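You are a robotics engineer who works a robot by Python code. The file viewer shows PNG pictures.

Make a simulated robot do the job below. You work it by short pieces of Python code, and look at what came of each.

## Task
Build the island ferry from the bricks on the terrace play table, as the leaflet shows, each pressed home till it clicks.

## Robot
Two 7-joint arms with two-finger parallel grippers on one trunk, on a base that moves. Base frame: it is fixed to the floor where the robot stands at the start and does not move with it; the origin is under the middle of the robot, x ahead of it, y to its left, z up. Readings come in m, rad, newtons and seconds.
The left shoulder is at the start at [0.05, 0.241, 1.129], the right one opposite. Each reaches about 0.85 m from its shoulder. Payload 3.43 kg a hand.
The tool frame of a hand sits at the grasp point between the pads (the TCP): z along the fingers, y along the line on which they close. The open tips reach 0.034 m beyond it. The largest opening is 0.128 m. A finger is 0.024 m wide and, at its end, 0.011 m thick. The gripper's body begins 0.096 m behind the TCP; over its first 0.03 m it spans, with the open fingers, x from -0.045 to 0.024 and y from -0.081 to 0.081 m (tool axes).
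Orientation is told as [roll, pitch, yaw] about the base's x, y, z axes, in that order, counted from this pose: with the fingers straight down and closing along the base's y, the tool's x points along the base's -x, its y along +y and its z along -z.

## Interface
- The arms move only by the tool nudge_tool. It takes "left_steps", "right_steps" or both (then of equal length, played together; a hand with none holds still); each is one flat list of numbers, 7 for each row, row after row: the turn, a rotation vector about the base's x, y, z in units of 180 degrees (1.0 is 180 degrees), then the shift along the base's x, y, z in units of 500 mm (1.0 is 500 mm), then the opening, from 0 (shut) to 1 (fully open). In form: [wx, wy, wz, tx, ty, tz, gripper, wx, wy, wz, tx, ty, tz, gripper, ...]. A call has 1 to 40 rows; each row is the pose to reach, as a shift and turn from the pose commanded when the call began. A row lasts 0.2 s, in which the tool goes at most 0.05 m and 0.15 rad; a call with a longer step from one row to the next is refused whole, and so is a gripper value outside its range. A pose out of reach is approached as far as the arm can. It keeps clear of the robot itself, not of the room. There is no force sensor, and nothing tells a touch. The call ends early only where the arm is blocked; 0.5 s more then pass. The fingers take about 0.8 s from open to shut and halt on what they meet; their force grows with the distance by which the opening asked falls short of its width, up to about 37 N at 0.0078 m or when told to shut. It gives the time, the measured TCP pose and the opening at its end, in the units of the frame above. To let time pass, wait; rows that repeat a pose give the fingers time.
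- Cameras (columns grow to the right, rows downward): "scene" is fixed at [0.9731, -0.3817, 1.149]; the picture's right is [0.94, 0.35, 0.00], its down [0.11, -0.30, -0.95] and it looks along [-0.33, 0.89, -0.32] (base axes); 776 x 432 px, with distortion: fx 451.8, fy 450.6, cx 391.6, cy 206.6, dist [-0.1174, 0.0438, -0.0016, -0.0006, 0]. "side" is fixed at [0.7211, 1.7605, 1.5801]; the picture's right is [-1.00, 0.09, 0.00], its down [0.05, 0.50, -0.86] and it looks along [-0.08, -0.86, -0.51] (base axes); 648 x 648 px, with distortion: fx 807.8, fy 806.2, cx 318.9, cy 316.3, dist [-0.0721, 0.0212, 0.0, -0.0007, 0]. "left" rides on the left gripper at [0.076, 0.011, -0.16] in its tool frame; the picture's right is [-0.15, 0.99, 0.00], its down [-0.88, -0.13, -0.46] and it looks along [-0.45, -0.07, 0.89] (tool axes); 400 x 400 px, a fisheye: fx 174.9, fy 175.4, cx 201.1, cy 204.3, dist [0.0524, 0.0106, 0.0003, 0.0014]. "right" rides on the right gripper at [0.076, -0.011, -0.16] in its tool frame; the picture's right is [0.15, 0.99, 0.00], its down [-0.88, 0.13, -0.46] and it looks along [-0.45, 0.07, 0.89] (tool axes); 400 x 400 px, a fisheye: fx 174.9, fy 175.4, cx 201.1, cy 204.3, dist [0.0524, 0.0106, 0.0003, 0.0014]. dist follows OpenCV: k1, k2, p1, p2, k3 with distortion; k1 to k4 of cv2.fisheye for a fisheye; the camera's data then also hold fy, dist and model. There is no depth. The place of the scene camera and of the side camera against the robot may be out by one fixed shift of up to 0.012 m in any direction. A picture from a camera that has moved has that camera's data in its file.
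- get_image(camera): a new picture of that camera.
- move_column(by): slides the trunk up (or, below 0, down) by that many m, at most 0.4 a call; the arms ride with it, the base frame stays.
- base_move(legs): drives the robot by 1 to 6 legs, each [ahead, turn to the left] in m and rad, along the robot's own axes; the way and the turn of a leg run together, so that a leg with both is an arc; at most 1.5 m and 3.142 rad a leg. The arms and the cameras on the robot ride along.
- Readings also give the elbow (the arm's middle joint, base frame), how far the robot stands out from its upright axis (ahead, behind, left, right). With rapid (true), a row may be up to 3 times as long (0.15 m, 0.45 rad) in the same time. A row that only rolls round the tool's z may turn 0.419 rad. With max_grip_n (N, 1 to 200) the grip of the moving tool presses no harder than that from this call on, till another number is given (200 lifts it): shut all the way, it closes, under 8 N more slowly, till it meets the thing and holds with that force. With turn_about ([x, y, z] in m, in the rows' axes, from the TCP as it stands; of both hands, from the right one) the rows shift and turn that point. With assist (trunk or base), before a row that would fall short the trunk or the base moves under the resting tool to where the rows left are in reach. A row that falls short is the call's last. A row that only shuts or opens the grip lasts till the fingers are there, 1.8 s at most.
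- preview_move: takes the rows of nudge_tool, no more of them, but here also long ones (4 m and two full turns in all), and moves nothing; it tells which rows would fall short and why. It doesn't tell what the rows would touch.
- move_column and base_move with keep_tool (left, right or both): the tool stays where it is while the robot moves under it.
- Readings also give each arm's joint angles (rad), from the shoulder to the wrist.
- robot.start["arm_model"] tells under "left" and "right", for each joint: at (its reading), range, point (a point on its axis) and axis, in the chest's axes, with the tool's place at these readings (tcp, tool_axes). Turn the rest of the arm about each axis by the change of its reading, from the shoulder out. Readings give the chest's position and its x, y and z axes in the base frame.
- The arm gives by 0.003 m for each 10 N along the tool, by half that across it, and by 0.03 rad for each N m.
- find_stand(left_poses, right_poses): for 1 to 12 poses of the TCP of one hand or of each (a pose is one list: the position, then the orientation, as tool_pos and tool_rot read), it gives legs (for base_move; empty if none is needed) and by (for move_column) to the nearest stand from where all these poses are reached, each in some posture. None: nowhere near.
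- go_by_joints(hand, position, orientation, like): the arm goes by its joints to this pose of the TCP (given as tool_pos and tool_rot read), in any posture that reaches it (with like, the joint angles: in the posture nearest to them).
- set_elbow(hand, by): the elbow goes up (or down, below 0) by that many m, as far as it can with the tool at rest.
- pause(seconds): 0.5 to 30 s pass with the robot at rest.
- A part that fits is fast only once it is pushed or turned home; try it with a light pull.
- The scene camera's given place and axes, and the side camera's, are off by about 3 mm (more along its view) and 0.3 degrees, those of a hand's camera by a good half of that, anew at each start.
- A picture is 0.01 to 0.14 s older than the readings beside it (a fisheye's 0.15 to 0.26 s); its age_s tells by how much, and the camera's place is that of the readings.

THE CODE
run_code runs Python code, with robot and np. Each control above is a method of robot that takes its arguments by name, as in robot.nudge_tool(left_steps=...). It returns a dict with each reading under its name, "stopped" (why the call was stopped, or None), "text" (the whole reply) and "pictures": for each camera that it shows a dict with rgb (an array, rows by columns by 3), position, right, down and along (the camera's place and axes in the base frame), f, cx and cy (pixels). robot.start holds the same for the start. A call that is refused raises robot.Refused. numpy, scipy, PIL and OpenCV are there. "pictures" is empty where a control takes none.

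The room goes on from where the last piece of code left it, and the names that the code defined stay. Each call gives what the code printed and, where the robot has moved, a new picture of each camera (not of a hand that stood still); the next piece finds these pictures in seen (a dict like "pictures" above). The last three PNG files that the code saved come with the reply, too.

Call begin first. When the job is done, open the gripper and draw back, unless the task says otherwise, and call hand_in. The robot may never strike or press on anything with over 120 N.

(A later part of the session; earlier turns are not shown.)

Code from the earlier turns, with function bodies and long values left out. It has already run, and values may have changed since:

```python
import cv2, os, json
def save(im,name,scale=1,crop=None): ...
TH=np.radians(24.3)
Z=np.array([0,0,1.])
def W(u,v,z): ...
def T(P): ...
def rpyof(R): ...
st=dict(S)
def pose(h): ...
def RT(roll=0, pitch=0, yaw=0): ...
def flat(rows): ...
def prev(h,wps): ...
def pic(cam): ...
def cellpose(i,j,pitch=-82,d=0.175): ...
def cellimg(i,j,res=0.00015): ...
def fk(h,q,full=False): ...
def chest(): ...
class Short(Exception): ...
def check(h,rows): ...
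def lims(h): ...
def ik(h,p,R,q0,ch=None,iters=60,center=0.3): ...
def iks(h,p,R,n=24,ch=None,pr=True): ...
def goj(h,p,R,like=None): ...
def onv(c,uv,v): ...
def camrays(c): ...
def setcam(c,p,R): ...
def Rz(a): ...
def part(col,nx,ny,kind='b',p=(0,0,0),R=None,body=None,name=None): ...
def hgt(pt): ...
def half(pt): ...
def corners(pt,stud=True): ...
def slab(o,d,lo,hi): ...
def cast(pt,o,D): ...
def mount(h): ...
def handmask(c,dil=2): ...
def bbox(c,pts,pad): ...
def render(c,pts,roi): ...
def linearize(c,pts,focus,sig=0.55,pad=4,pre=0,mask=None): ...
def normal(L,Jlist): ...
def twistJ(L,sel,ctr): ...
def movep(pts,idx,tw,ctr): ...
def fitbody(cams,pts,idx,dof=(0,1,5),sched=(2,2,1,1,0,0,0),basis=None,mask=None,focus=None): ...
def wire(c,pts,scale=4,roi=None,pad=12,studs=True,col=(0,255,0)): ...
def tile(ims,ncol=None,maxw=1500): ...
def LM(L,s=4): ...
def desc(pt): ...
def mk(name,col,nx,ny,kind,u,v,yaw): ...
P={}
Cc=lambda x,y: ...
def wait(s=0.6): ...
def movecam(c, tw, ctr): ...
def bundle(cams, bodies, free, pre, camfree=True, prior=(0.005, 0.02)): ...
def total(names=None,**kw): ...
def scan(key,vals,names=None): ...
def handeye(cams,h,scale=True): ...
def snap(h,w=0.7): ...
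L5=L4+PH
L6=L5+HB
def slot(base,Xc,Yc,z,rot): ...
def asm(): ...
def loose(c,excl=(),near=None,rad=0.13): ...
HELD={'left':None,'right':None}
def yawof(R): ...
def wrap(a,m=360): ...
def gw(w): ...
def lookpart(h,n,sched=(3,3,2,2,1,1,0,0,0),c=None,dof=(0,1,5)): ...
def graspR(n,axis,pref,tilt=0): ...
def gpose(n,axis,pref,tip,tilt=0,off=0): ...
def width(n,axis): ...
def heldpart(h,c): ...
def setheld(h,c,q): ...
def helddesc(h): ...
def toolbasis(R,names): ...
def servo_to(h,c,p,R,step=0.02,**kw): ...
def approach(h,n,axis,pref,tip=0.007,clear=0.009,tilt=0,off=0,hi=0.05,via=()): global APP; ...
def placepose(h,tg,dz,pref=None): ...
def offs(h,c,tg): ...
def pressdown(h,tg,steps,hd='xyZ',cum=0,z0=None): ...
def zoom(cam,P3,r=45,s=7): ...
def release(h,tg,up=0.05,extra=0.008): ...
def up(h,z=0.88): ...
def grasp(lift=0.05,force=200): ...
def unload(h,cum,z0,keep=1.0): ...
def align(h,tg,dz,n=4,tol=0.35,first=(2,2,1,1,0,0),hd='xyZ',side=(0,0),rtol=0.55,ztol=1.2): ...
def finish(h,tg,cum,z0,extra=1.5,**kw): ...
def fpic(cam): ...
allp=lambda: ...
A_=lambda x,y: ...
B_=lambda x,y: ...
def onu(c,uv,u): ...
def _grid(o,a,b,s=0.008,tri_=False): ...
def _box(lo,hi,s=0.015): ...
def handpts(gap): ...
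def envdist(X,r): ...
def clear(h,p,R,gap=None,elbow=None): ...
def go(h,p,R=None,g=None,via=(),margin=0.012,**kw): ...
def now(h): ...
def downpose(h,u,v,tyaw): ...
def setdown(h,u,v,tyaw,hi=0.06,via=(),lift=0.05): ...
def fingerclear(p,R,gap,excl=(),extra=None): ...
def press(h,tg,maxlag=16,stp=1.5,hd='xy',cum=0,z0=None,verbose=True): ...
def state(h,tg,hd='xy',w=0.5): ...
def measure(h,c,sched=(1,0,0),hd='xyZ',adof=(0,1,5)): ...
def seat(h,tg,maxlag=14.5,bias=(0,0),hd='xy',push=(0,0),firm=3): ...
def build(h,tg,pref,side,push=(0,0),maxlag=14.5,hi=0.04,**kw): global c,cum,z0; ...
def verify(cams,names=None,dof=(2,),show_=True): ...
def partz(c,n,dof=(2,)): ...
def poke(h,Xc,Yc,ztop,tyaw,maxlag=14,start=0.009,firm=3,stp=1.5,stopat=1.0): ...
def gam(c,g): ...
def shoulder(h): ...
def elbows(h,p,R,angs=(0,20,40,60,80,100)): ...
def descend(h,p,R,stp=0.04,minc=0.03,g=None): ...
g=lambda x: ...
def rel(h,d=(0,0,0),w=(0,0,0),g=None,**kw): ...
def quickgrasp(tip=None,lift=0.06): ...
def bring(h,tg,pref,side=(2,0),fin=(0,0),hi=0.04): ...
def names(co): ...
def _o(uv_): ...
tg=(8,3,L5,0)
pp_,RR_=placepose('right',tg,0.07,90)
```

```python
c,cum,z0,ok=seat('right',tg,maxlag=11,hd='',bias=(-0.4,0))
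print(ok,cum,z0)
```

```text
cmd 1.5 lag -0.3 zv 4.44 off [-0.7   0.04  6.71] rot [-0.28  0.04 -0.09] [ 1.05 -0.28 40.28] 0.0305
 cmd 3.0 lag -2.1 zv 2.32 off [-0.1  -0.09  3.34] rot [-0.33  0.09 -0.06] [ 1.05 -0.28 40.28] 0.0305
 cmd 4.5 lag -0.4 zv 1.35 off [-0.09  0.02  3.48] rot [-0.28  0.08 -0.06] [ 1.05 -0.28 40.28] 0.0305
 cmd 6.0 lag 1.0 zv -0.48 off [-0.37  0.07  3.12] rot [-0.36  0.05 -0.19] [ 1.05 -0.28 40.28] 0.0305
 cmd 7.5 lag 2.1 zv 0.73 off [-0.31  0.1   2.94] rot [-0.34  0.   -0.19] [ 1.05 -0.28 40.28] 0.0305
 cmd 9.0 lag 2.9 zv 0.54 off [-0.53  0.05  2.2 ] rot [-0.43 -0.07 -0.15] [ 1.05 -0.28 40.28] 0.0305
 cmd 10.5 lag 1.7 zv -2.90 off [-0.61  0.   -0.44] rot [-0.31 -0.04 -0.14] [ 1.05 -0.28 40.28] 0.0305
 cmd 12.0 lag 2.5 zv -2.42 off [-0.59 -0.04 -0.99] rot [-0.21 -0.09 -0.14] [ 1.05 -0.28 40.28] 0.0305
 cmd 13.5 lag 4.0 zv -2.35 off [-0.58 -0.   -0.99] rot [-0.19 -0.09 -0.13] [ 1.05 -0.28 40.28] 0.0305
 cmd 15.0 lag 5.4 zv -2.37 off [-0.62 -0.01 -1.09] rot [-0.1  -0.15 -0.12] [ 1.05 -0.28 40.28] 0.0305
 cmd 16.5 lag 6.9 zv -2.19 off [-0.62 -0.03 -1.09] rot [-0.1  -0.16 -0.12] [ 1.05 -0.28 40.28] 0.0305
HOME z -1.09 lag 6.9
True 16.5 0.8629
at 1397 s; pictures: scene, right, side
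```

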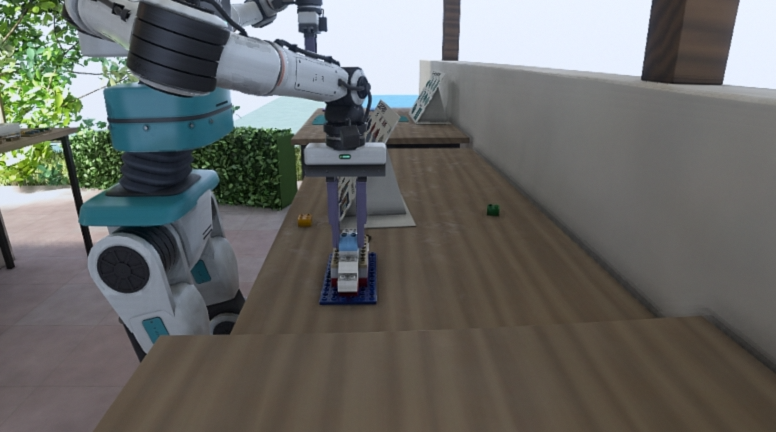

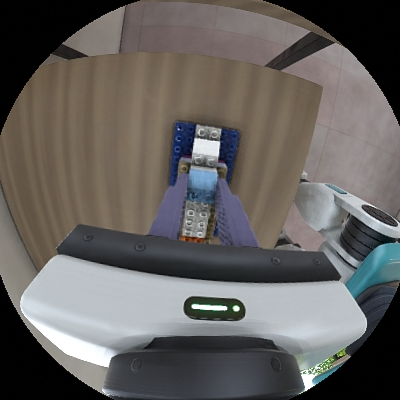

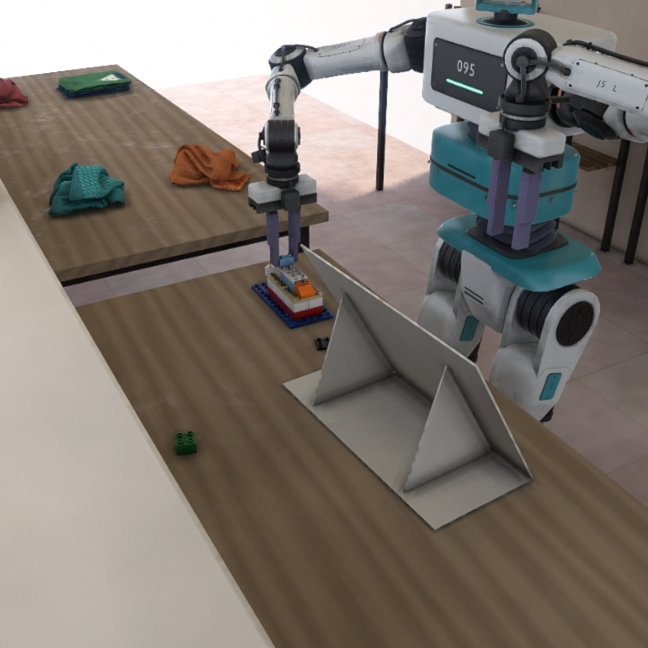

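```python
unload('right',cum,z0)
c,A,o=release('right',tg,up=0.06)
pp_,RR_=gpose('y22','x',90,0.003)[:2]
print(T(pp_),np.degrees(rpyof(RR_))[2]-np.degrees(TH),[clear('right',pp_+Z*d_,RR_)['leaf'] for d_ in (0,0.05,0.1)])
go('right',W(0.61,0.16,0.92),RT(0,0,90),g=gw(0.05))
go('right',pp_+Z*0.10,RR_)
print(now('right'),now('left'))
r=approach('right','y22','x',90,tip=0.003)
print(now('right'))
```

```text
released bs base uvz [704.74   3.26 737.5 ] rpy [  0.     0.   -92.05] 0.62
[0.5882 0.2893 0.7765] 89.99402998019231 [0.047, 0.067, 0.091]
  go err mm [0.1 1.9 4.2] deg 0.3 0.0001, 1.0]]
{'leaf': 0.089, 'wall': 0.541, 'ntab': 0.494, 'forearm': 0.2} {'leaf': 0.194, 'wall': 0.57, 'ntab': 0.764, 'forearm': 0.343}
hi y22 uvz [587.33 290.06 737.5 ] rpy [ 0.    0.   -0.24] 0.23
lo y22 uvz [587.25 289.61 737.5 ] rpy [0.  0.  0.1] 0.42
{'leaf': 0.05, 'wall': 0.541, 'ntab': 0.458, 'forearm': 0.168}
at 1407 s; pictures: scene, right, side
```

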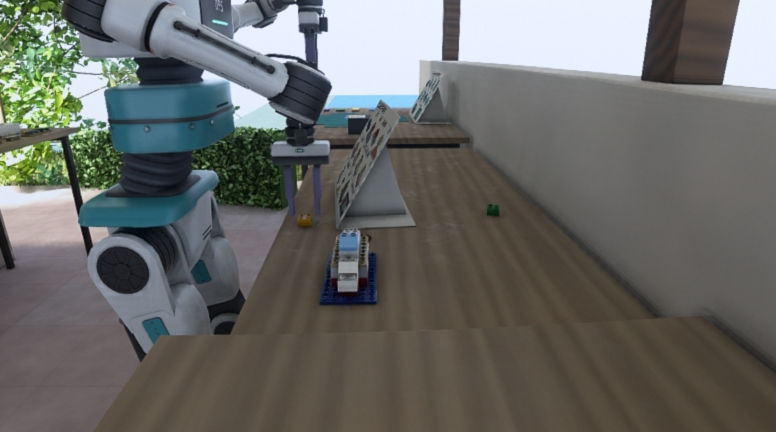

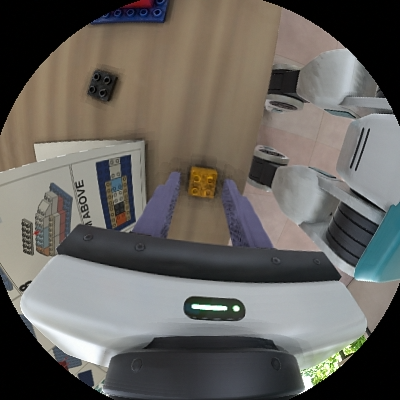

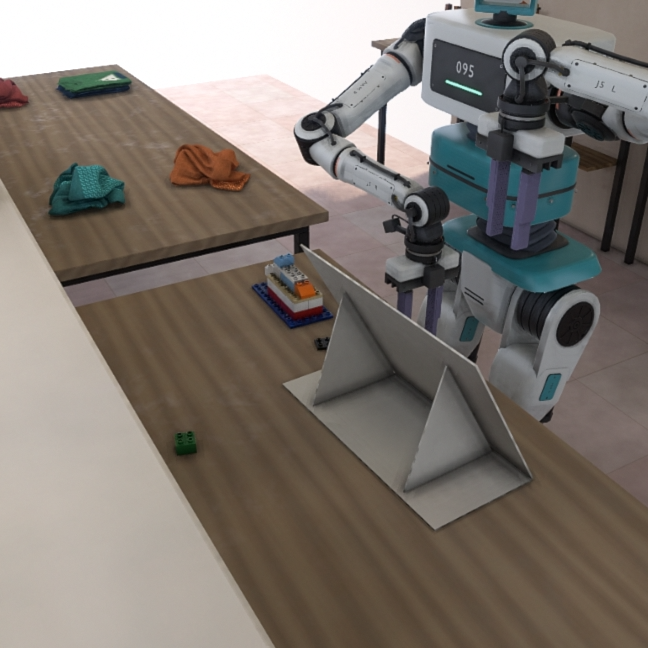

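```python
r=grasp(0.05)
up('right',0.92)
go('right',W(0.61,0.15,0.93),RT(0,0,90))
best_=None
for rot_ in (0,90,180,270):
    pp_,RR_=placepose('right',(4,3,L5,rot_),0.07,90);y_=np.degrees(rpyof(RR_))[2]-np.degrees(TH);print(rot_,T(pp_),y_)
print(helddesc('right'))
```

```text
at grasp err [ 0.5 -1.6  0. ] [0.09 0.01 0.  ]
 at grasp err [ 0.5  0.6 -0.2] [ 0.07  0.01 -0.25]
 gap 0.0307
 pred held y22 xyz [-0.69  0.   39.16] yaw -90.25 pitch -0.07 roll -0.02
 fit  held y22 xyz [-0.47 -0.14 39.16] yaw -90.02 pitch -0.07 roll -0.02 0.41 gap 0.0307
0 [0.7057 0.0348 0.9235] 87.96285228131592
90 [0.7057 0.0348 0.9235] 87.96285228131592
180 [0.7057 0.0348 0.9235] 87.96285228131592
270 [0.7057 0.0348 0.9235] 87.96285228131592
held y22 xyz [-0.47 -0.14 39.16] yaw -90.02 pitch -0.07 roll -0.02
at 1416 s; pictures: scene, right, side
```

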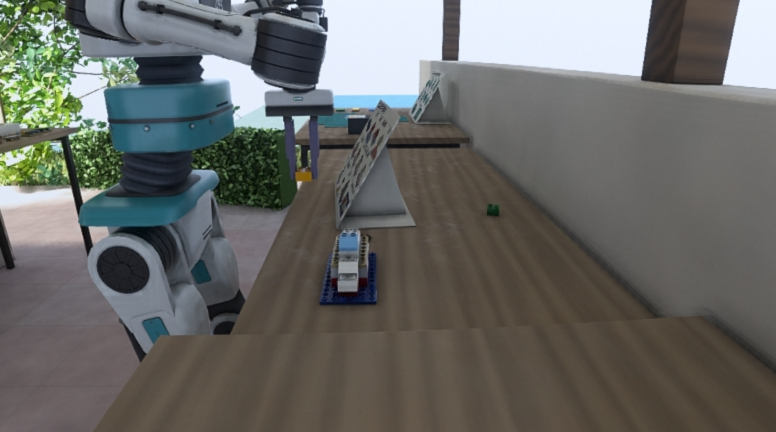

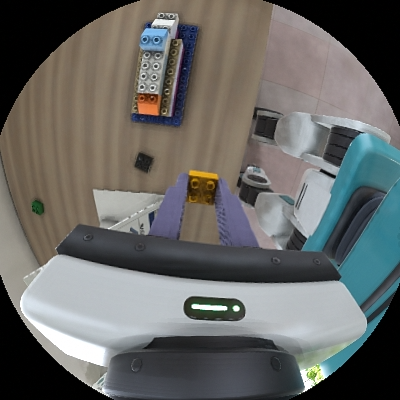

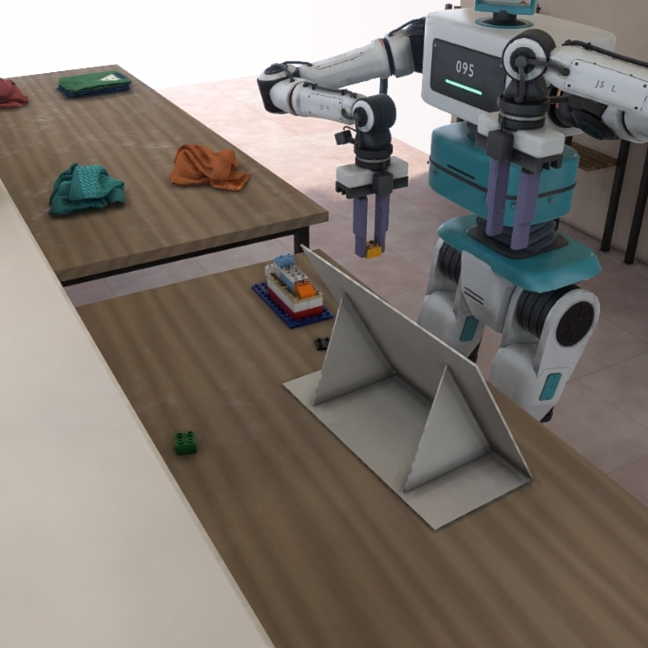

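```python
tg=(4,3,L5,0)
pp_,RR_=placepose('right',tg,0.07,90)
go('right',pp_,RR_)
c,i3=bring('right',tg,90,side=(0,0),fin=(-0.2,0))
save(zoom('right',pose('right')[0]-Z*0.035,r=45,s=8),'a.png')
```

```text
off XYZ [-1.    1.81 39.16] rot [ 0.06 -0.13  0.12] | uvz [704.63   2.82 737.5 ] rpy [  0.     0.   -92.15] | y22 xyz [-0.47 -0.14 39.16] yaw -90.02 pitch -0.07 roll -0.02 0.61
 off XYZ [-0.63 -0.51 30.53] rot [ 0.   -0.11  0.09] | uvz [704.09   2.37 737.5 ] rpy [  0.     0.   -92.13] | y22 xyz [-0.47 -0.14 39.16] yaw -90.02 pitch -0.07 roll -0.02 0.59
 off XYZ [-0.58 -0.47 30.53] rot [ 0.01 -0.11  0.06] | uvz [704.12   2.41 737.5 ] rpy [  0.    0.  -92.1] | y22 xyz [-0.47 -0.14 39.16] yaw -90.02 pitch -0.07 roll -0.02 0.62
 off XYZ [-0.25  0.99  7.89] rot [ 0.03 -0.09  0.14] | uvz [703.65   2.54 737.5 ] rpy [  0.     0.   -92.16] | y22 xyz [-0.47 -0.14 39.16] yaw -90.02 pitch -0.07 roll -0.02 0.58
 off XYZ [-0.15  1.23  7.93] rot [ 0.03 -0.09  0.03] | uvz [703.58   2.6  737.5 ] rpy [  0.     0.   -92.06] | y22 xyz [-0.47 -0.14 39.16] yaw -90.02 pitch -0.07 roll -0.02 0.61
 off XYZ [-0.23  0.12  7.37] rot [ 0.02 -0.12  0.07] | uvz [703.72   3.23 737.5 ] rpy [  0.     0.   -92.04] | y22 xyz [-0.47 -0.14 39.16] yaw -90.02 pitch -0.07 roll -0.02 0.59
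at 1424 s; pictures: scene, right, side, a.png
```

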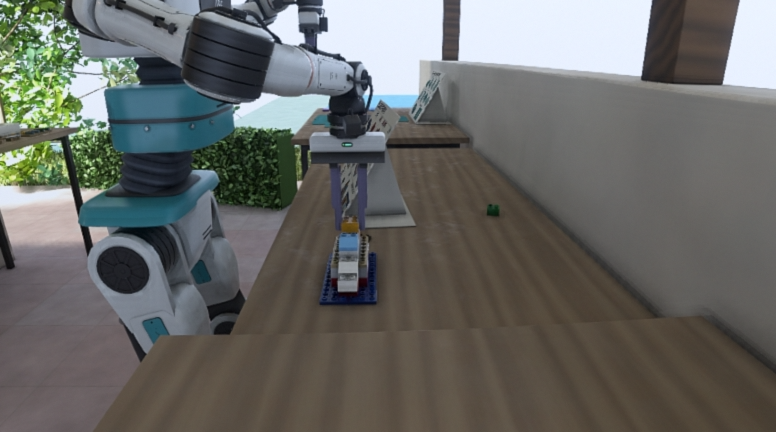

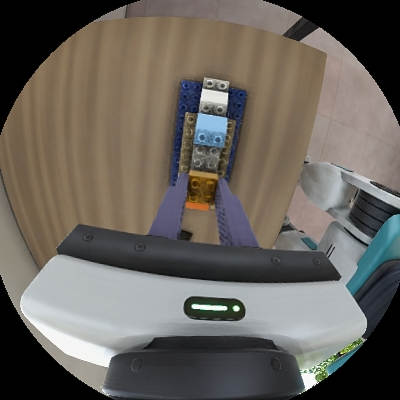

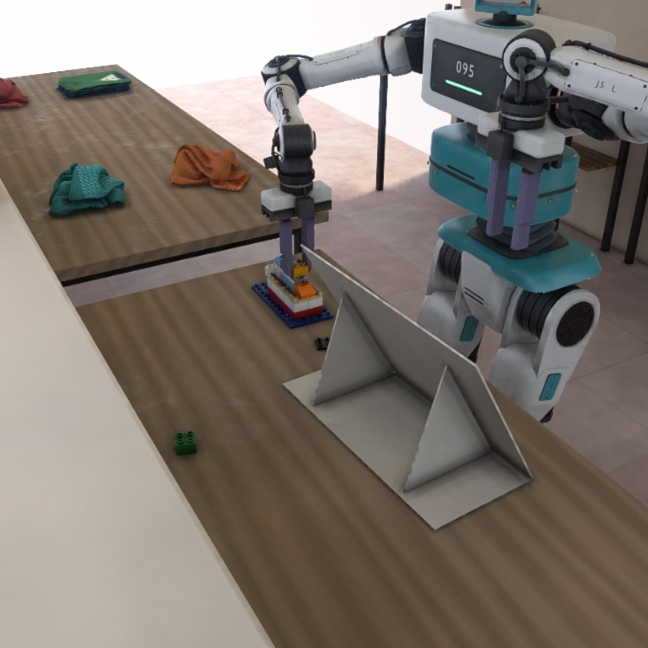

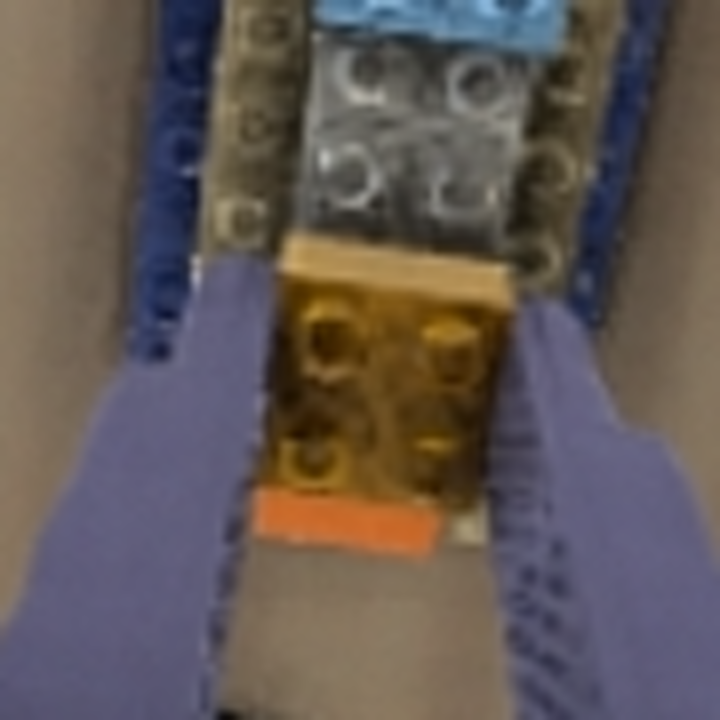

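```python
c,cum,z0,ok=seat('right',tg,maxlag=11,hd='',bias=(-0.3,0))
print(ok,cum,z0)
```

```text
cmd 1.5 lag 0.9 zv 4.83 off [-0.21 -0.96  6.1 ] rot [ 0.04 -0.06  0.08] [-0.47 -0.14 39.16] 0.0307
 cmd 3.0 lag 1.5 zv 3.77 off [-0.11 -1.09  5.89] rot [ 0.05 -0.08  0.15] [-0.47 -0.14 39.16] 0.0307
 cmd 4.5 lag 2.2 zv 2.09 off [-0.33 -1.1   3.74] rot [ 0.08 -0.08  0.14] [-0.47 -0.14 39.16] 0.0307
   slid [0.03 1.1 ] lag 2.3 zv 2.47 off [-0.26  0.03  4.6 ] rot [ 0.06 -0.15  0.04]
 cmd 6.0 lag 3.2 zv 1.49 off [-0.45 -0.07  3.81] rot [ 0.01 -0.13  0.13] [-0.47 -0.14 39.16] 0.0307
 cmd 7.5 lag 2.5 zv 1.01 off [-0.47 -0.1   2.96] rot [-0.09 -0.15  0.22] [-0.47 -0.14 39.16] 0.0307
 cmd 9.0 lag 3.6 zv 0.88 off [-0.4  -0.05  2.72] rot [ 0.03 -0.05  0.18] [-0.47 -0.14 39.16] 0.0307
 cmd 10.5 lag 4.3 zv 0.05 off [-0.43 -0.1   1.3 ] rot [ 0.07 -0.06  0.19] [-0.47 -0.14 39.16] 0.0307
 cmd 12.0 lag 5.3 zv -1.69 off [-0.45  0.01  0.12] rot [ 0.06 -0.04  0.14] [-0.47 -0.14 39.16] 0.0307
 cmd 13.5 lag 6.6 zv -1.93 off [-0.43 -0.03 -0.08] rot [ 0.06 -0.04  0.17] [-0.47 -0.14 39.16] 0.0307
 cmd 15.0 lag 8.1 zv -1.93 off [-0.45 -0.02 -0.08] rot [ 0.06 -0.04  0.17] [-0.47 -0.14 39.16] 0.0307
 cmd 16.5 lag 9.5 zv -1.96 off [-0.44  0.   -0.14] rot [ 0.06 -0.04  0.15] [-0.47 -0.14 39.16] 0.0307
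HOME z -0.14 lag 9.5
True 16.5 0.8608
at 1436 s; pictures: scene, right, side
```

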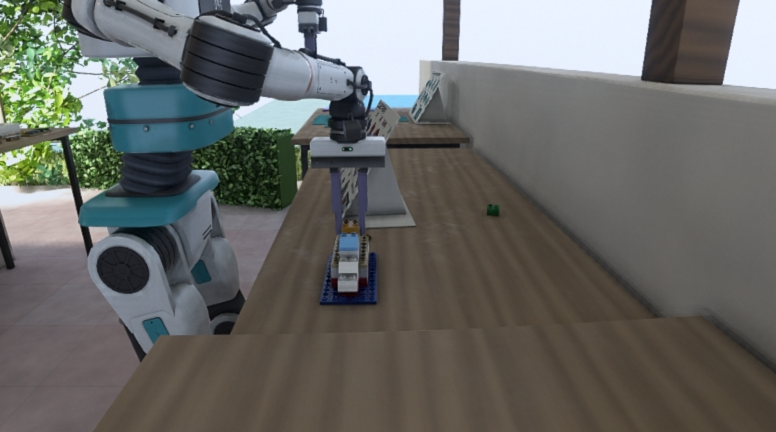

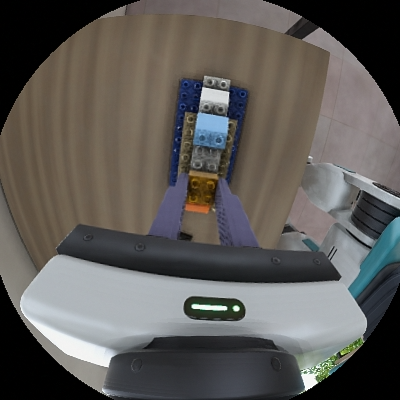

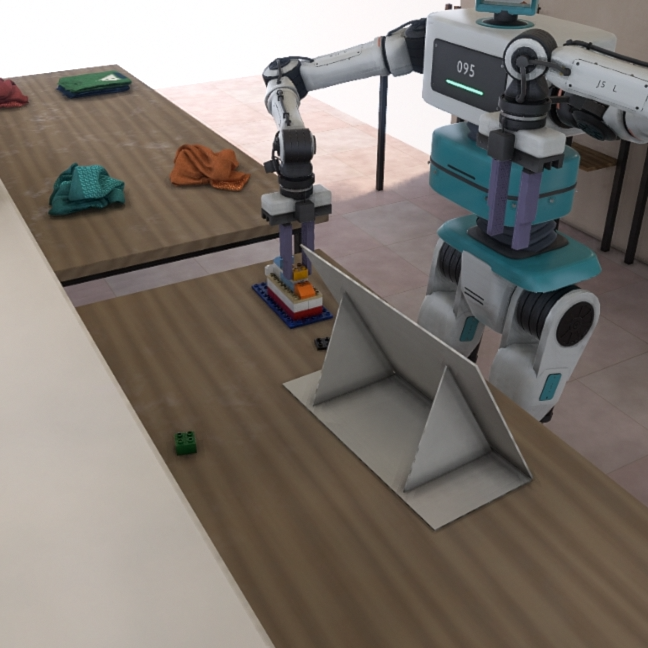

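```python
unload('right',cum,z0)
c,A,o=release('right',tg,up=0.06)
pp_,RR_=gpose('k22','x',72,0.0013)[:2]
print(T(pp_),[clear('right',pp_+Z*d_,RR_)['leaf'] for d_ in (0,0.05,0.1,0.14)])
go('right',pp_+Z*0.14,RR_,g=gw(0.05))
print(now('right'))
r=approach('right','k22','x',72,tip=0.0013)
print(now('right'))
```

```text
released y22 base uvz [704.72   3.17 737.5 ] rpy [  0.     0.   -92.19] 0.52
[0.7275 0.1815 0.7748] [0.03, 0.04, 0.051, 0.059]
{'leaf': 0.06, 'wall': 0.392, 'ntab': 0.416, 'forearm': 0.147}
hi k22 uvz [726.48 179.92 737.5 ] rpy [  0.     0.   -18.29] 0.22
lo k22 uvz [726.08 179.25 737.5 ] rpy [  0.     0.   -17.21] 0.24
{'leaf': 0.033, 'wall': 0.392, 'ntab': 0.349, 'forearm': 0.074}
at 1445 s; pictures: scene, right, side
```

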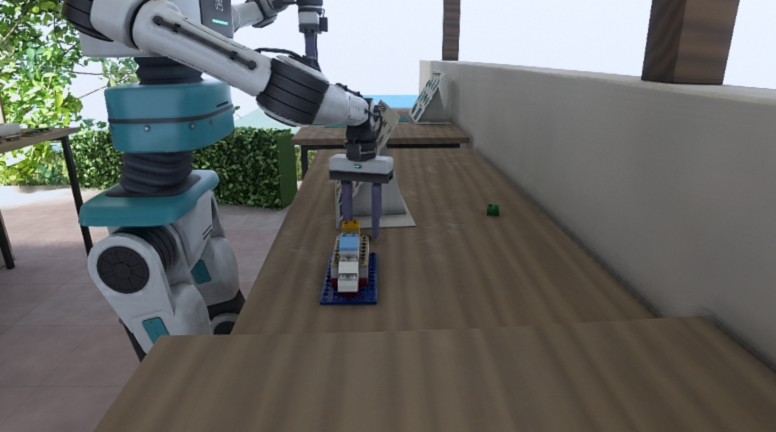

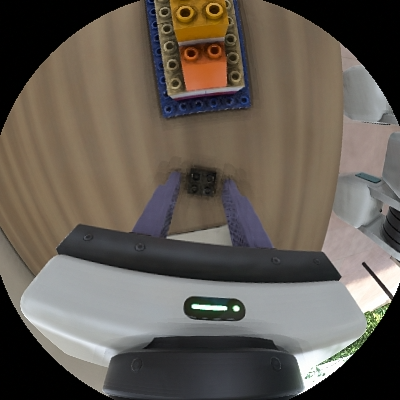

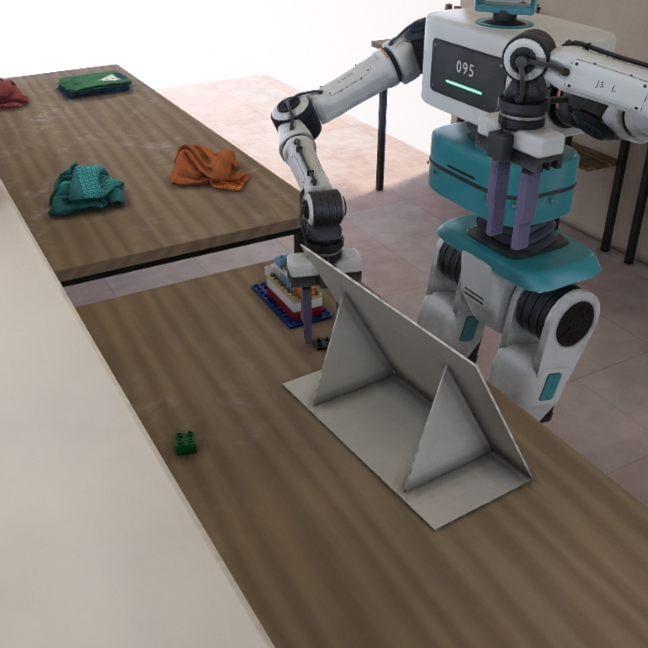

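```python
r=grasp(0.05)
up('right',0.94)
print(helddesc('right'),now('right'))
save(zoom('right',pose('right')[0]-Z*0.035,r=35,s=10),'a.png')
```

```text
at grasp err [ 1.   1.3 -1.6] [ 0.08 -0.06  0.19]
 at grasp err [ 0.4 -0.6  1.2] [ 0.16 -0.1  -2.26]
 at grasp err [-0.3 -1.2 -0.2] [-0.07  0.23  0.12]
 gap 0.0309
 pred held k22 xyz [ 1.22  0.   37.46] yaw -89.88 pitch 0.05 roll 0.23
 fit  held k22 xyz [ 1.   -0.26 37.46] yaw -90.35 pitch 0.05 roll 0.23 0.19 gap 0.0309
held k22 xyz [ 1.   -0.26 37.46] yaw -90.35 pitch 0.05 roll 0.23 {'leaf': 0.068, 'wall': 0.392, 'ntab': 0.422, 'forearm': 0.165}
at 1454 s; pictures: scene, right, side, a.png
```

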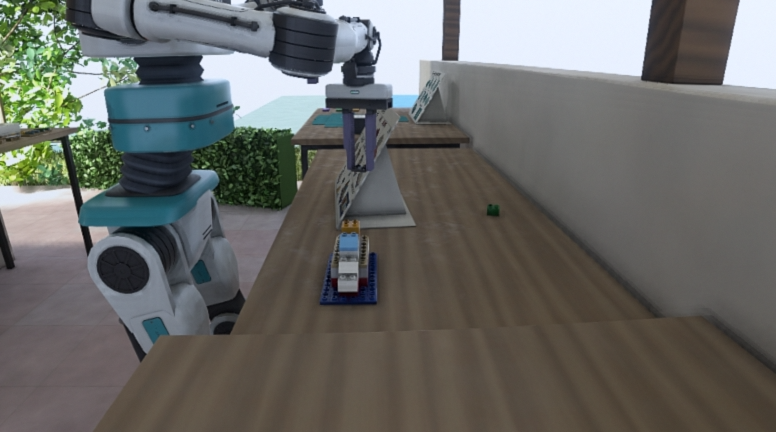

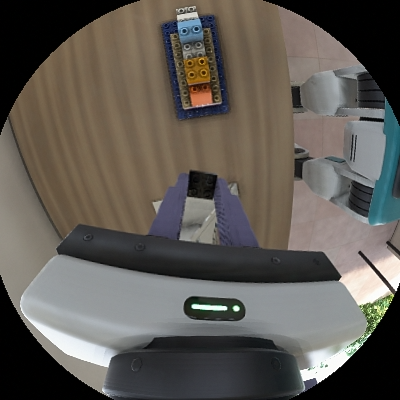

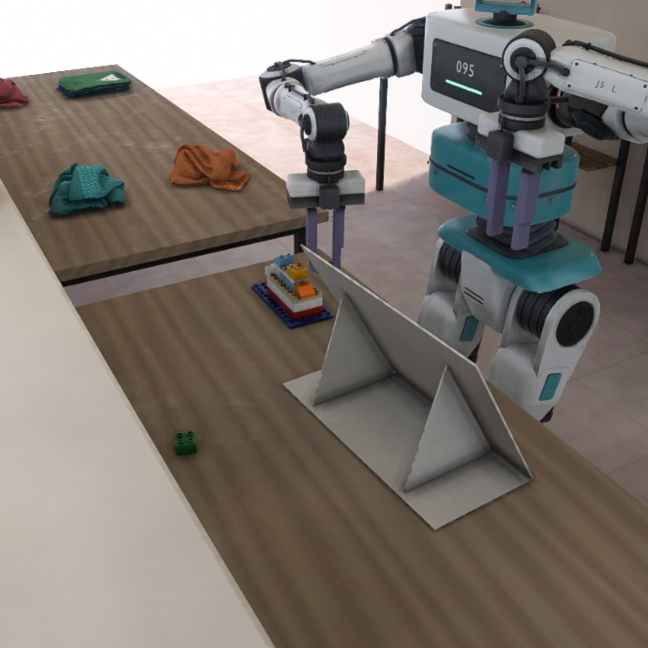

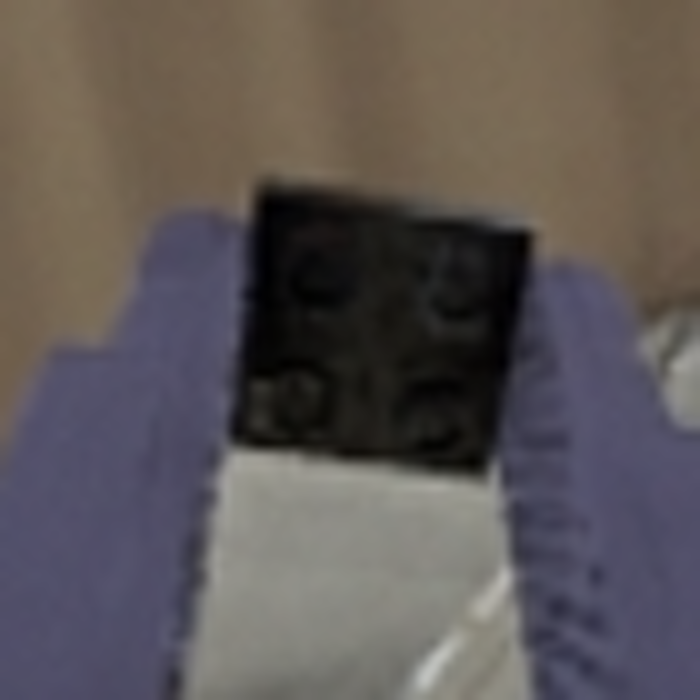

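```python
tg=(4,3,L6,0)
pp_,RR_=placepose('right',tg,0.065,90);print(T(pp_))
go('right',pp_,RR_)
c,i3=bring('right',tg,90,side=(0,0),fin=(-0.3,0))
save(zoom('right',pose('right')[0]-Z*0.035,r=45,s=8),'a.png')
```

```text
[0.7056 0.0361 0.936 ]
 off XYZ [-0.61 -0.47 41.37] rot [ 0.24  0.06 -0.14] | uvz [704.68   3.68 737.5 ] rpy [  0.    0.  -92.3] | k22 xyz [ 1.   -0.26 37.46] yaw -90.35 pitch 0.05 roll 0.23 0.55
 off XYZ [-0.24 -0.44 29.71] rot [ 0.23  0.05 -0.14] | uvz [704.53   2.82 737.5 ] rpy [  0.     0.   -92.26] | k22 xyz [ 1.   -0.26 37.46] yaw -90.35 pitch 0.05 roll 0.23 0.54
 off XYZ [-0.24 -0.44 29.76] rot [ 0.29  0.05 -0.16] | uvz [704.76   2.77 737.5 ] rpy [  0.     0.   -92.25] | k22 xyz [ 1.   -0.26 37.46] yaw -90.35 pitch 0.05 roll 0.23 0.55
 off XYZ [-0.46  0.12  7.17] rot [ 0.15  0.05 -0.16] | uvz [704.49   2.32 737.5 ] rpy [  0.     0.   -92.21] | k22 xyz [ 1.   -0.26 37.46] yaw -90.35 pitch 0.05 roll 0.23 0.61
 off XYZ [-0.37  0.22  7.22] rot [ 0.18  0.05 -0.17] | uvz [704.55   2.36 737.5 ] rpy [  0.    0.  -92.2] | k22 xyz [ 1.   -0.26 37.46] yaw -90.35 pitch 0.05 roll 0.23 0.6
at 1461 s; pictures: scene, right, side, a.png
```

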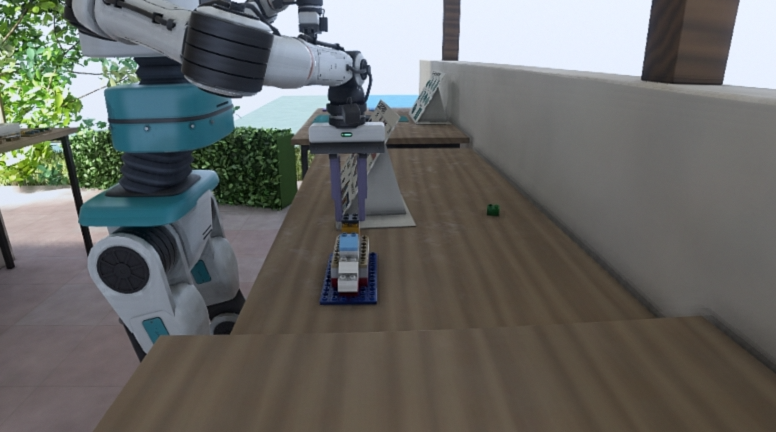

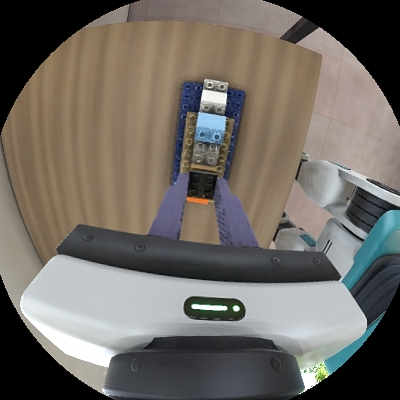

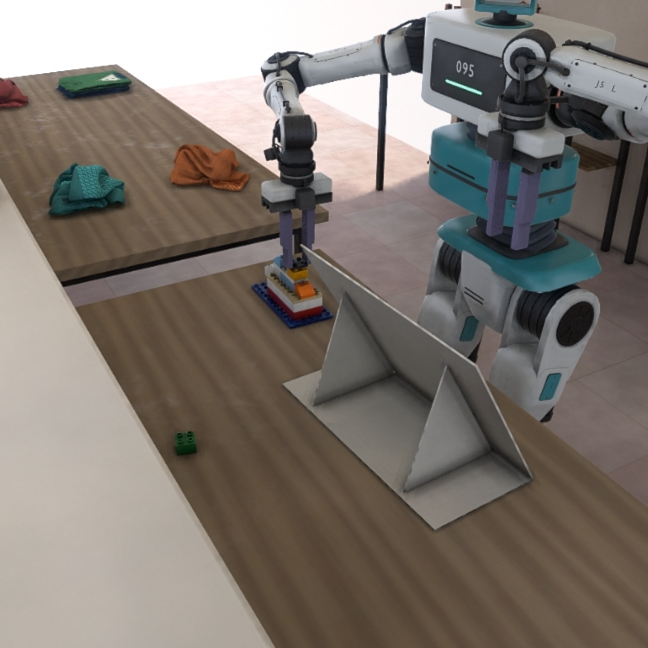

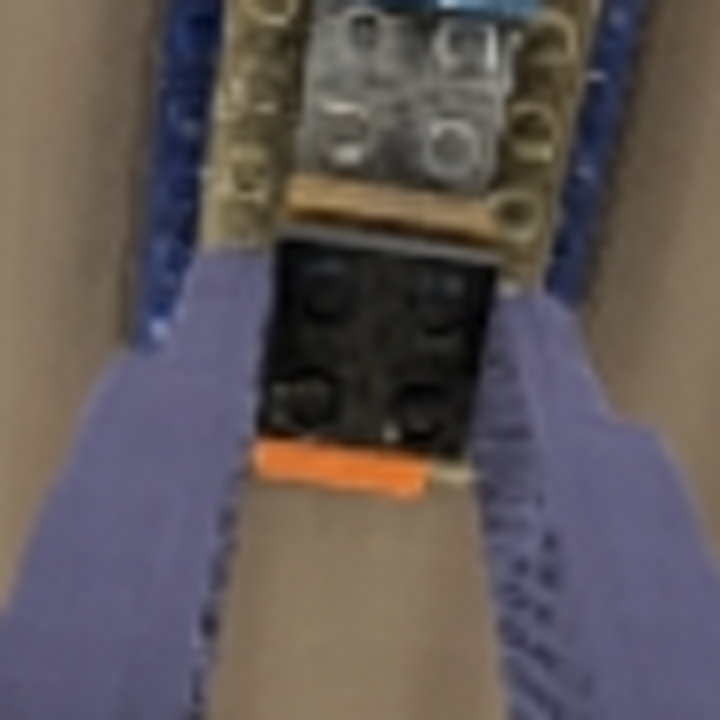

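```python
c,cum,z0,ok=seat('right',tg,maxlag=10,hd='',bias=(-0.3,0))
print(ok,cum,z0)
```

```text
cmd 1.5 lag 0.3 zv 5.27 off [-0.4   0.26  6.43] rot [ 0.16  0.06 -0.19] [ 1.   -0.26 37.46] 0.0309
 cmd 3.0 lag -1.5 zv 2.31 off [0.31 0.01 3.91] rot [ 0.23  0.04 -0.21] [ 1.   -0.26 37.46] 0.0309
   slid [-0.61 -0.01] lag -0.9 zv 2.96 off [0.28 0.05 4.05] rot [ 0.23 -0.04 -0.3 ]
   slid [-0.58 -0.05] lag -0.0 zv 3.00 off [ 0.27 -0.02  3.97] rot [ 0.24 -0.02 -0.36]
   slid [-0.57  0.02] lag -0.0 zv 2.48 off [ 0.28 -0.02  3.97] rot [ 0.24 -0.01 -0.36]
   slid [-0.58  0.02] lag -0.4 zv 3.29 off [ 0.21 -0.03  4.5 ] rot [ 0.23 -0.05 -0.42]
 cmd 4.5 lag 0.7 zv 2.17 off [ 0.26 -0.01  4.1 ] rot [ 0.27 -0.04 -0.46] [ 1.   -0.26 37.46] 0.0309
 cmd 6.0 lag 2.9 zv 1.91 off [0.25 0.07 3.67] rot [ 0.24 -0.02 -0.49] [ 1.   -0.26 37.46] 0.0309
 cmd 7.5 lag 4.1 zv 1.81 off [0.25 0.1  3.36] rot [ 0.26 -0.03 -0.47] [ 1.   -0.26 37.46] 0.0309
 cmd 9.0 lag 3.9 zv 0.38 off [0.26 0.1  1.92] rot [ 0.27 -0.02 -0.5 ] [ 1.   -0.26 37.46] 0.0309
 cmd 10.5 lag 3.0 zv -0.66 off [0.28 0.03 0.47] rot [ 0.25 -0.01 -0.44] [ 1.   -0.26 37.46] 0.0309
 cmd 12.0 lag 4.1 zv -1.09 off [0.26 0.01 0.07] rot [ 0.26 -0.02 -0.42] [ 1.   -0.26 37.46] 0.0309
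 cmd 13.5 lag 5.6 zv -1.03 off [0.27 0.04 0.07] rot [ 0.26 -0.02 -0.43] [ 1.   -0.26 37.46] 0.0309
 cmd 15.0 lag 7.1 zv -1.01 off [0.28 0.07 0.06] rot [ 0.26 -0.03 -0.45] [ 1.   -0.26 37.46] 0.0309
 cmd 16.5 lag 8.5 zv -1.01 off [0.28 0.09 0.01] rot [ 0.26 -0.03 -0.46] [ 1.   -0.26 37.46] 0.0309
HOME z 0.01 lag 8.5
True 16.5 0.8787
at 1476 s; pictures: scene, right, side
```

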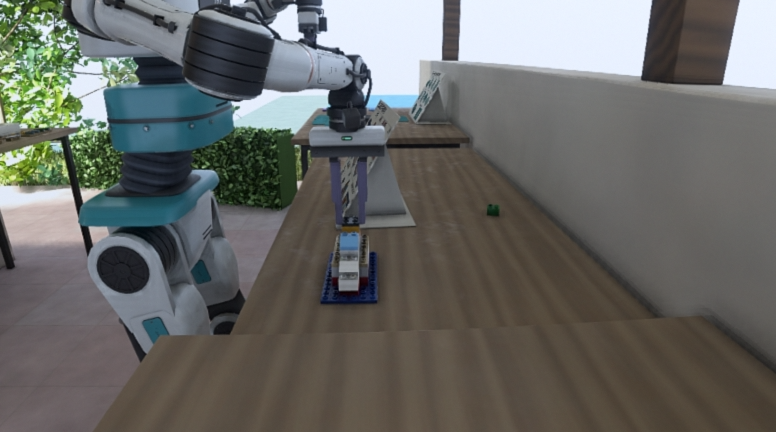

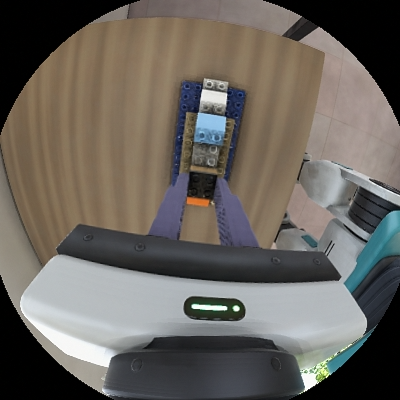

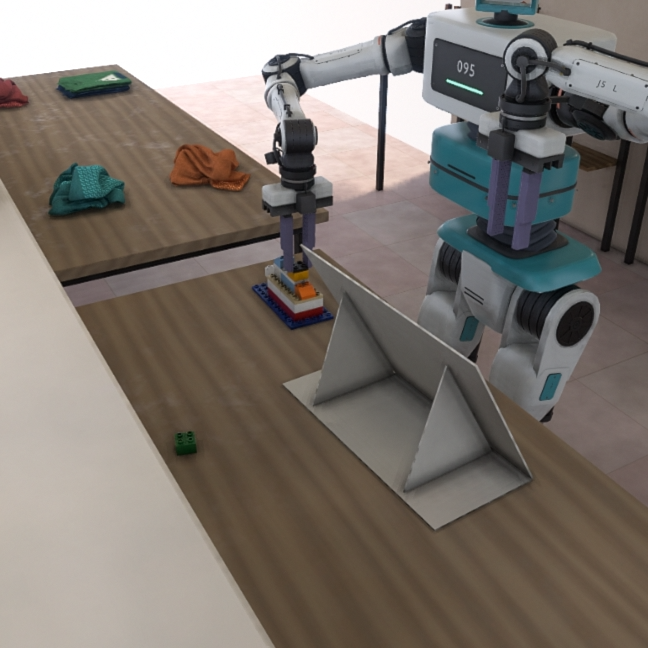

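```python
unload('right',cum,z0)
c,A,o=release('right',tg,up=0.07)
c_top=snap('right')
go('right',W(0.76,0.0,0.94),RT(0,0,30),g=0.9)
go('right',W(0.745,0.0,0.915),RT(0,-55,0))
print(now('right'),T(pose('right')[0]))
c=snap('right')
A,q,o,o2=measure('right',c,(1,1,0,0));print(desc(P['base']))
ctr_=P['base']['p']+Z*0.055
im_=zoom('right',ctr_,r=100,s=5)
save(np.ascontiguousarray(im_[::-1,::-1]),'a.png')
verify([snap('right'),c_top,fpic('scene'),fpic('side')],show_=False)
```

```text
released k22 base uvz [705.08   5.92 737.5 ] rpy [  0.     0.   -91.75] 0.45
{'leaf': 0.18, 'wall': 0.428, 'ntab': 0.2, 'forearm': 0.23} [0.7459 0.0006 0.9139]
base uvz [706.87   5.91 737.5 ] rpy [  0.    0.  -91.5]
right {'r2': '-0.8(0.5)', 'r1': '-0.3(0.4)', 'r3': '0.5(0.3)', 'r4': '-0.1(0.5)', 'r22': '-1.3(0.7)', 'w4': '0.1(0.1)', 'w2': '0.1(0.1)', 'w23': '-0.4(0.1)', 't1': '-0.1(0.1)', 't2': '-0.1(0.1)', 'ws': '-0.2(0.1)', 'w22': '1.0(0.2)', 'b24': '-2.6(0.2)', 'os': '0.3(0.1)', 'w26': '-0.0(0.1)', 'bs': '-0.3(0.0)', 'y22': '1.2(0.1)', 'k22': '-0.2(0.1)'}
right {'w23': '1.2(1.5)', 't1': '1.5(1.3)', 't2': '3.2(1.7)', 'ws': '-0.4(1.1)', 'os': '-0.4(0.7)', 'w26': '-1.4(2.2)', 'bs': '0.8(1.1)', 'y22': '-0.4(1.3)', 'k22': '-2.6(0.4)'}
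2 {'r2': '0.0(1000.0)', 'r1': '0.0(1000.0)', 'r3': '0.0(1000.0)', 'r4': '-0.7(1.4)', 'r22': '4.1(0.6)', 'w1': '0.0(1000.0)', 'w3': '0.2(0.3)', 'w2': '-1.4(0.4)', 'w23': '-0.0(0.1)', 't1': '0.0(0.4)', 't2': '-0.4(0.4)', 'ws': '1.0(0.2)', 'w22': '6.6(0.6)', 'b24': '1.4(2.2)', 'os': '-3.0(1000.0)', 'w26': '3.8(0.7)', 'bs': '0.6(0.2)', 'y22': '-2.7(1.2)', 'k22': '-0.2(0.4)'}
3 {'r2': '-3.5(0.5)', 'r1': '-0.3(1.0)', 'r3': '-0.4(1.4)', 'r4': '-0.4(1.0)', 'w1': '-0.4(0.1)', 'w4': '-0.9(0.1)', 'w3': '0.7(0.2)', 'w23': '0.2(0.5)', 't1': '0.4(0.2)', 't2': '-0.5(0.4)', 'ws': '1.5(0.6)', 'w22': '5.6(0.8)', 'b24': '6.5(1.0)', 'os': '0.8(0.2)', 'w26': '-2.5(0.4)', 'bs': '0.7(0.6)', 'y22': '2.1(0.3)', 'k22': '0.3(0.2)'}
at 1487 s; pictures: scene, right, side, a.png
```

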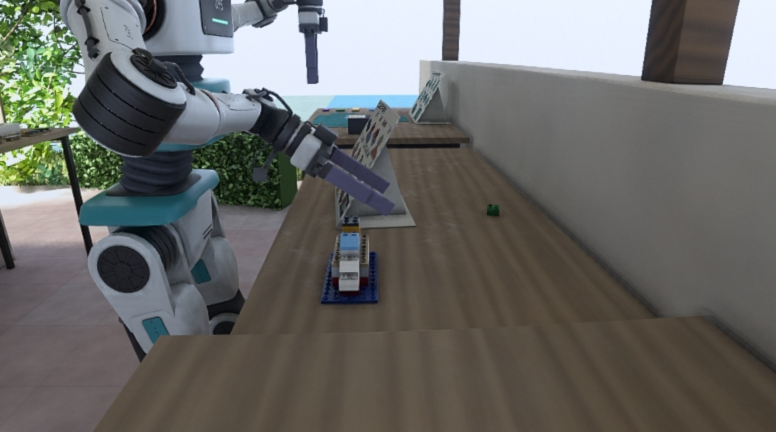

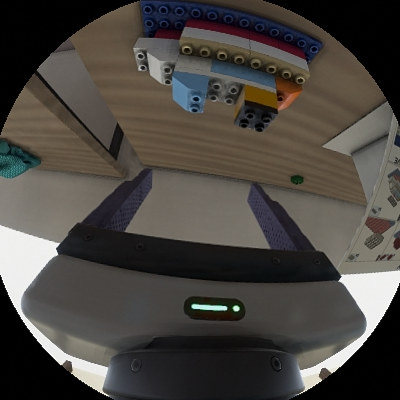

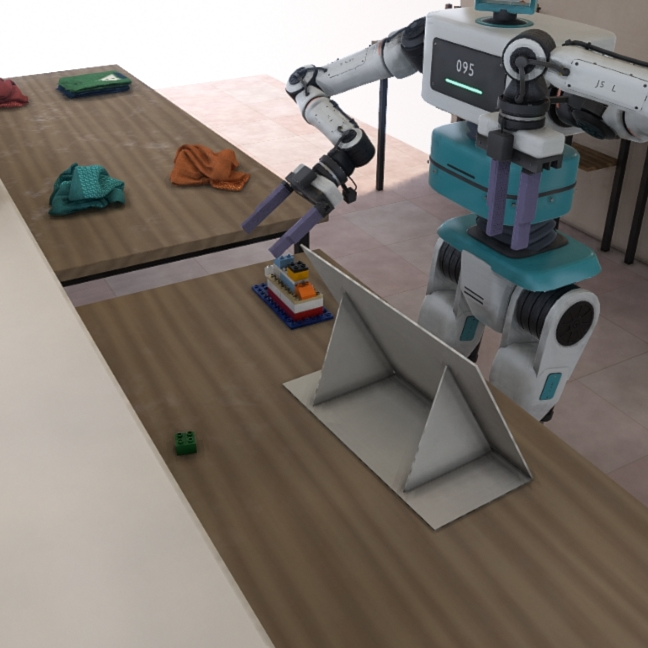

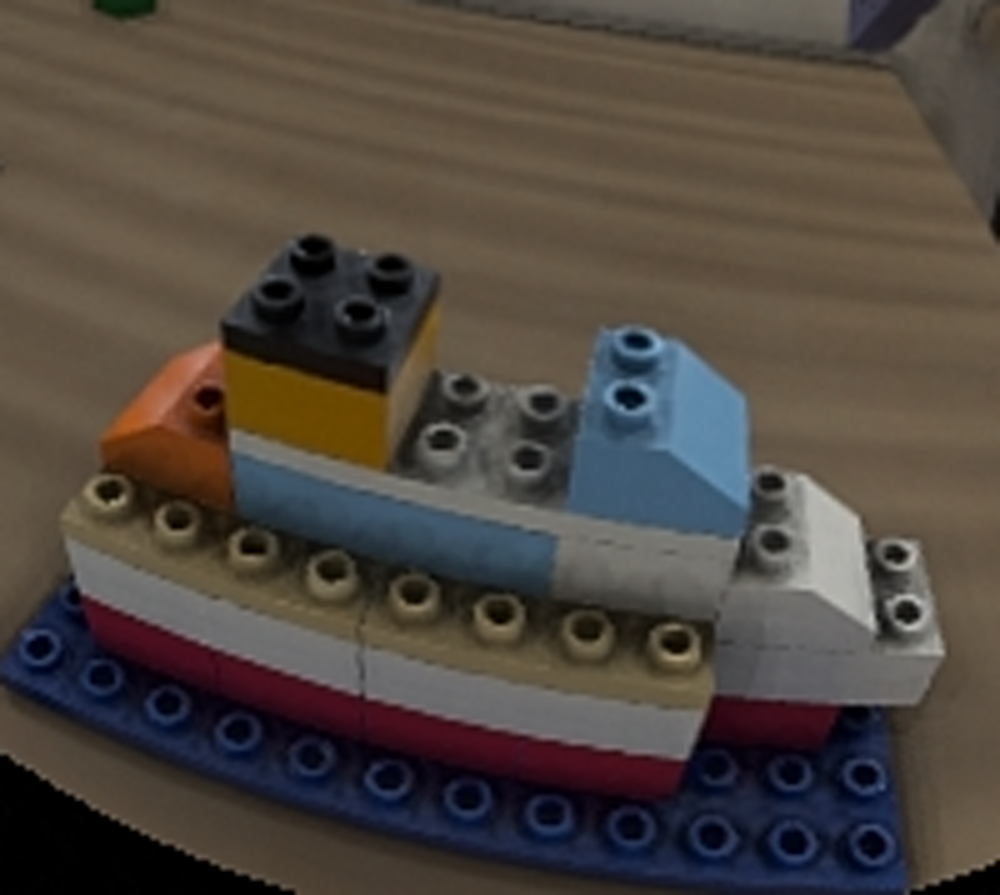

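```python
go('right',W(0.72,-0.03,0.99),RT(0,-20,10),g=1.0)
go('right',W(0.60,-0.13,1.05),RT(0,0,20),g=1.0)
rel('left',g=1.0)
wait(1.5)
print(now('right'),now('left'),st['right_finger_gap'],st['left_finger_gap'])
sd_=fpic('side')
save(cv2.resize(sd_['rgb'][230:350,230:350],None,fx=6,fy=6,interpolation=cv2.INTER_CUBIC),'a.png')
```

```text
{'leaf': 0.375, 'wall': 0.542, 'ntab': 0.218, 'forearm': 0.365} {'leaf': 0.189, 'wall': 0.568, 'ntab': 0.725, 'forearm': 0.341} 0.1279 0.1279
at 1494 s; pictures: scene, right, left, side, a.png
```

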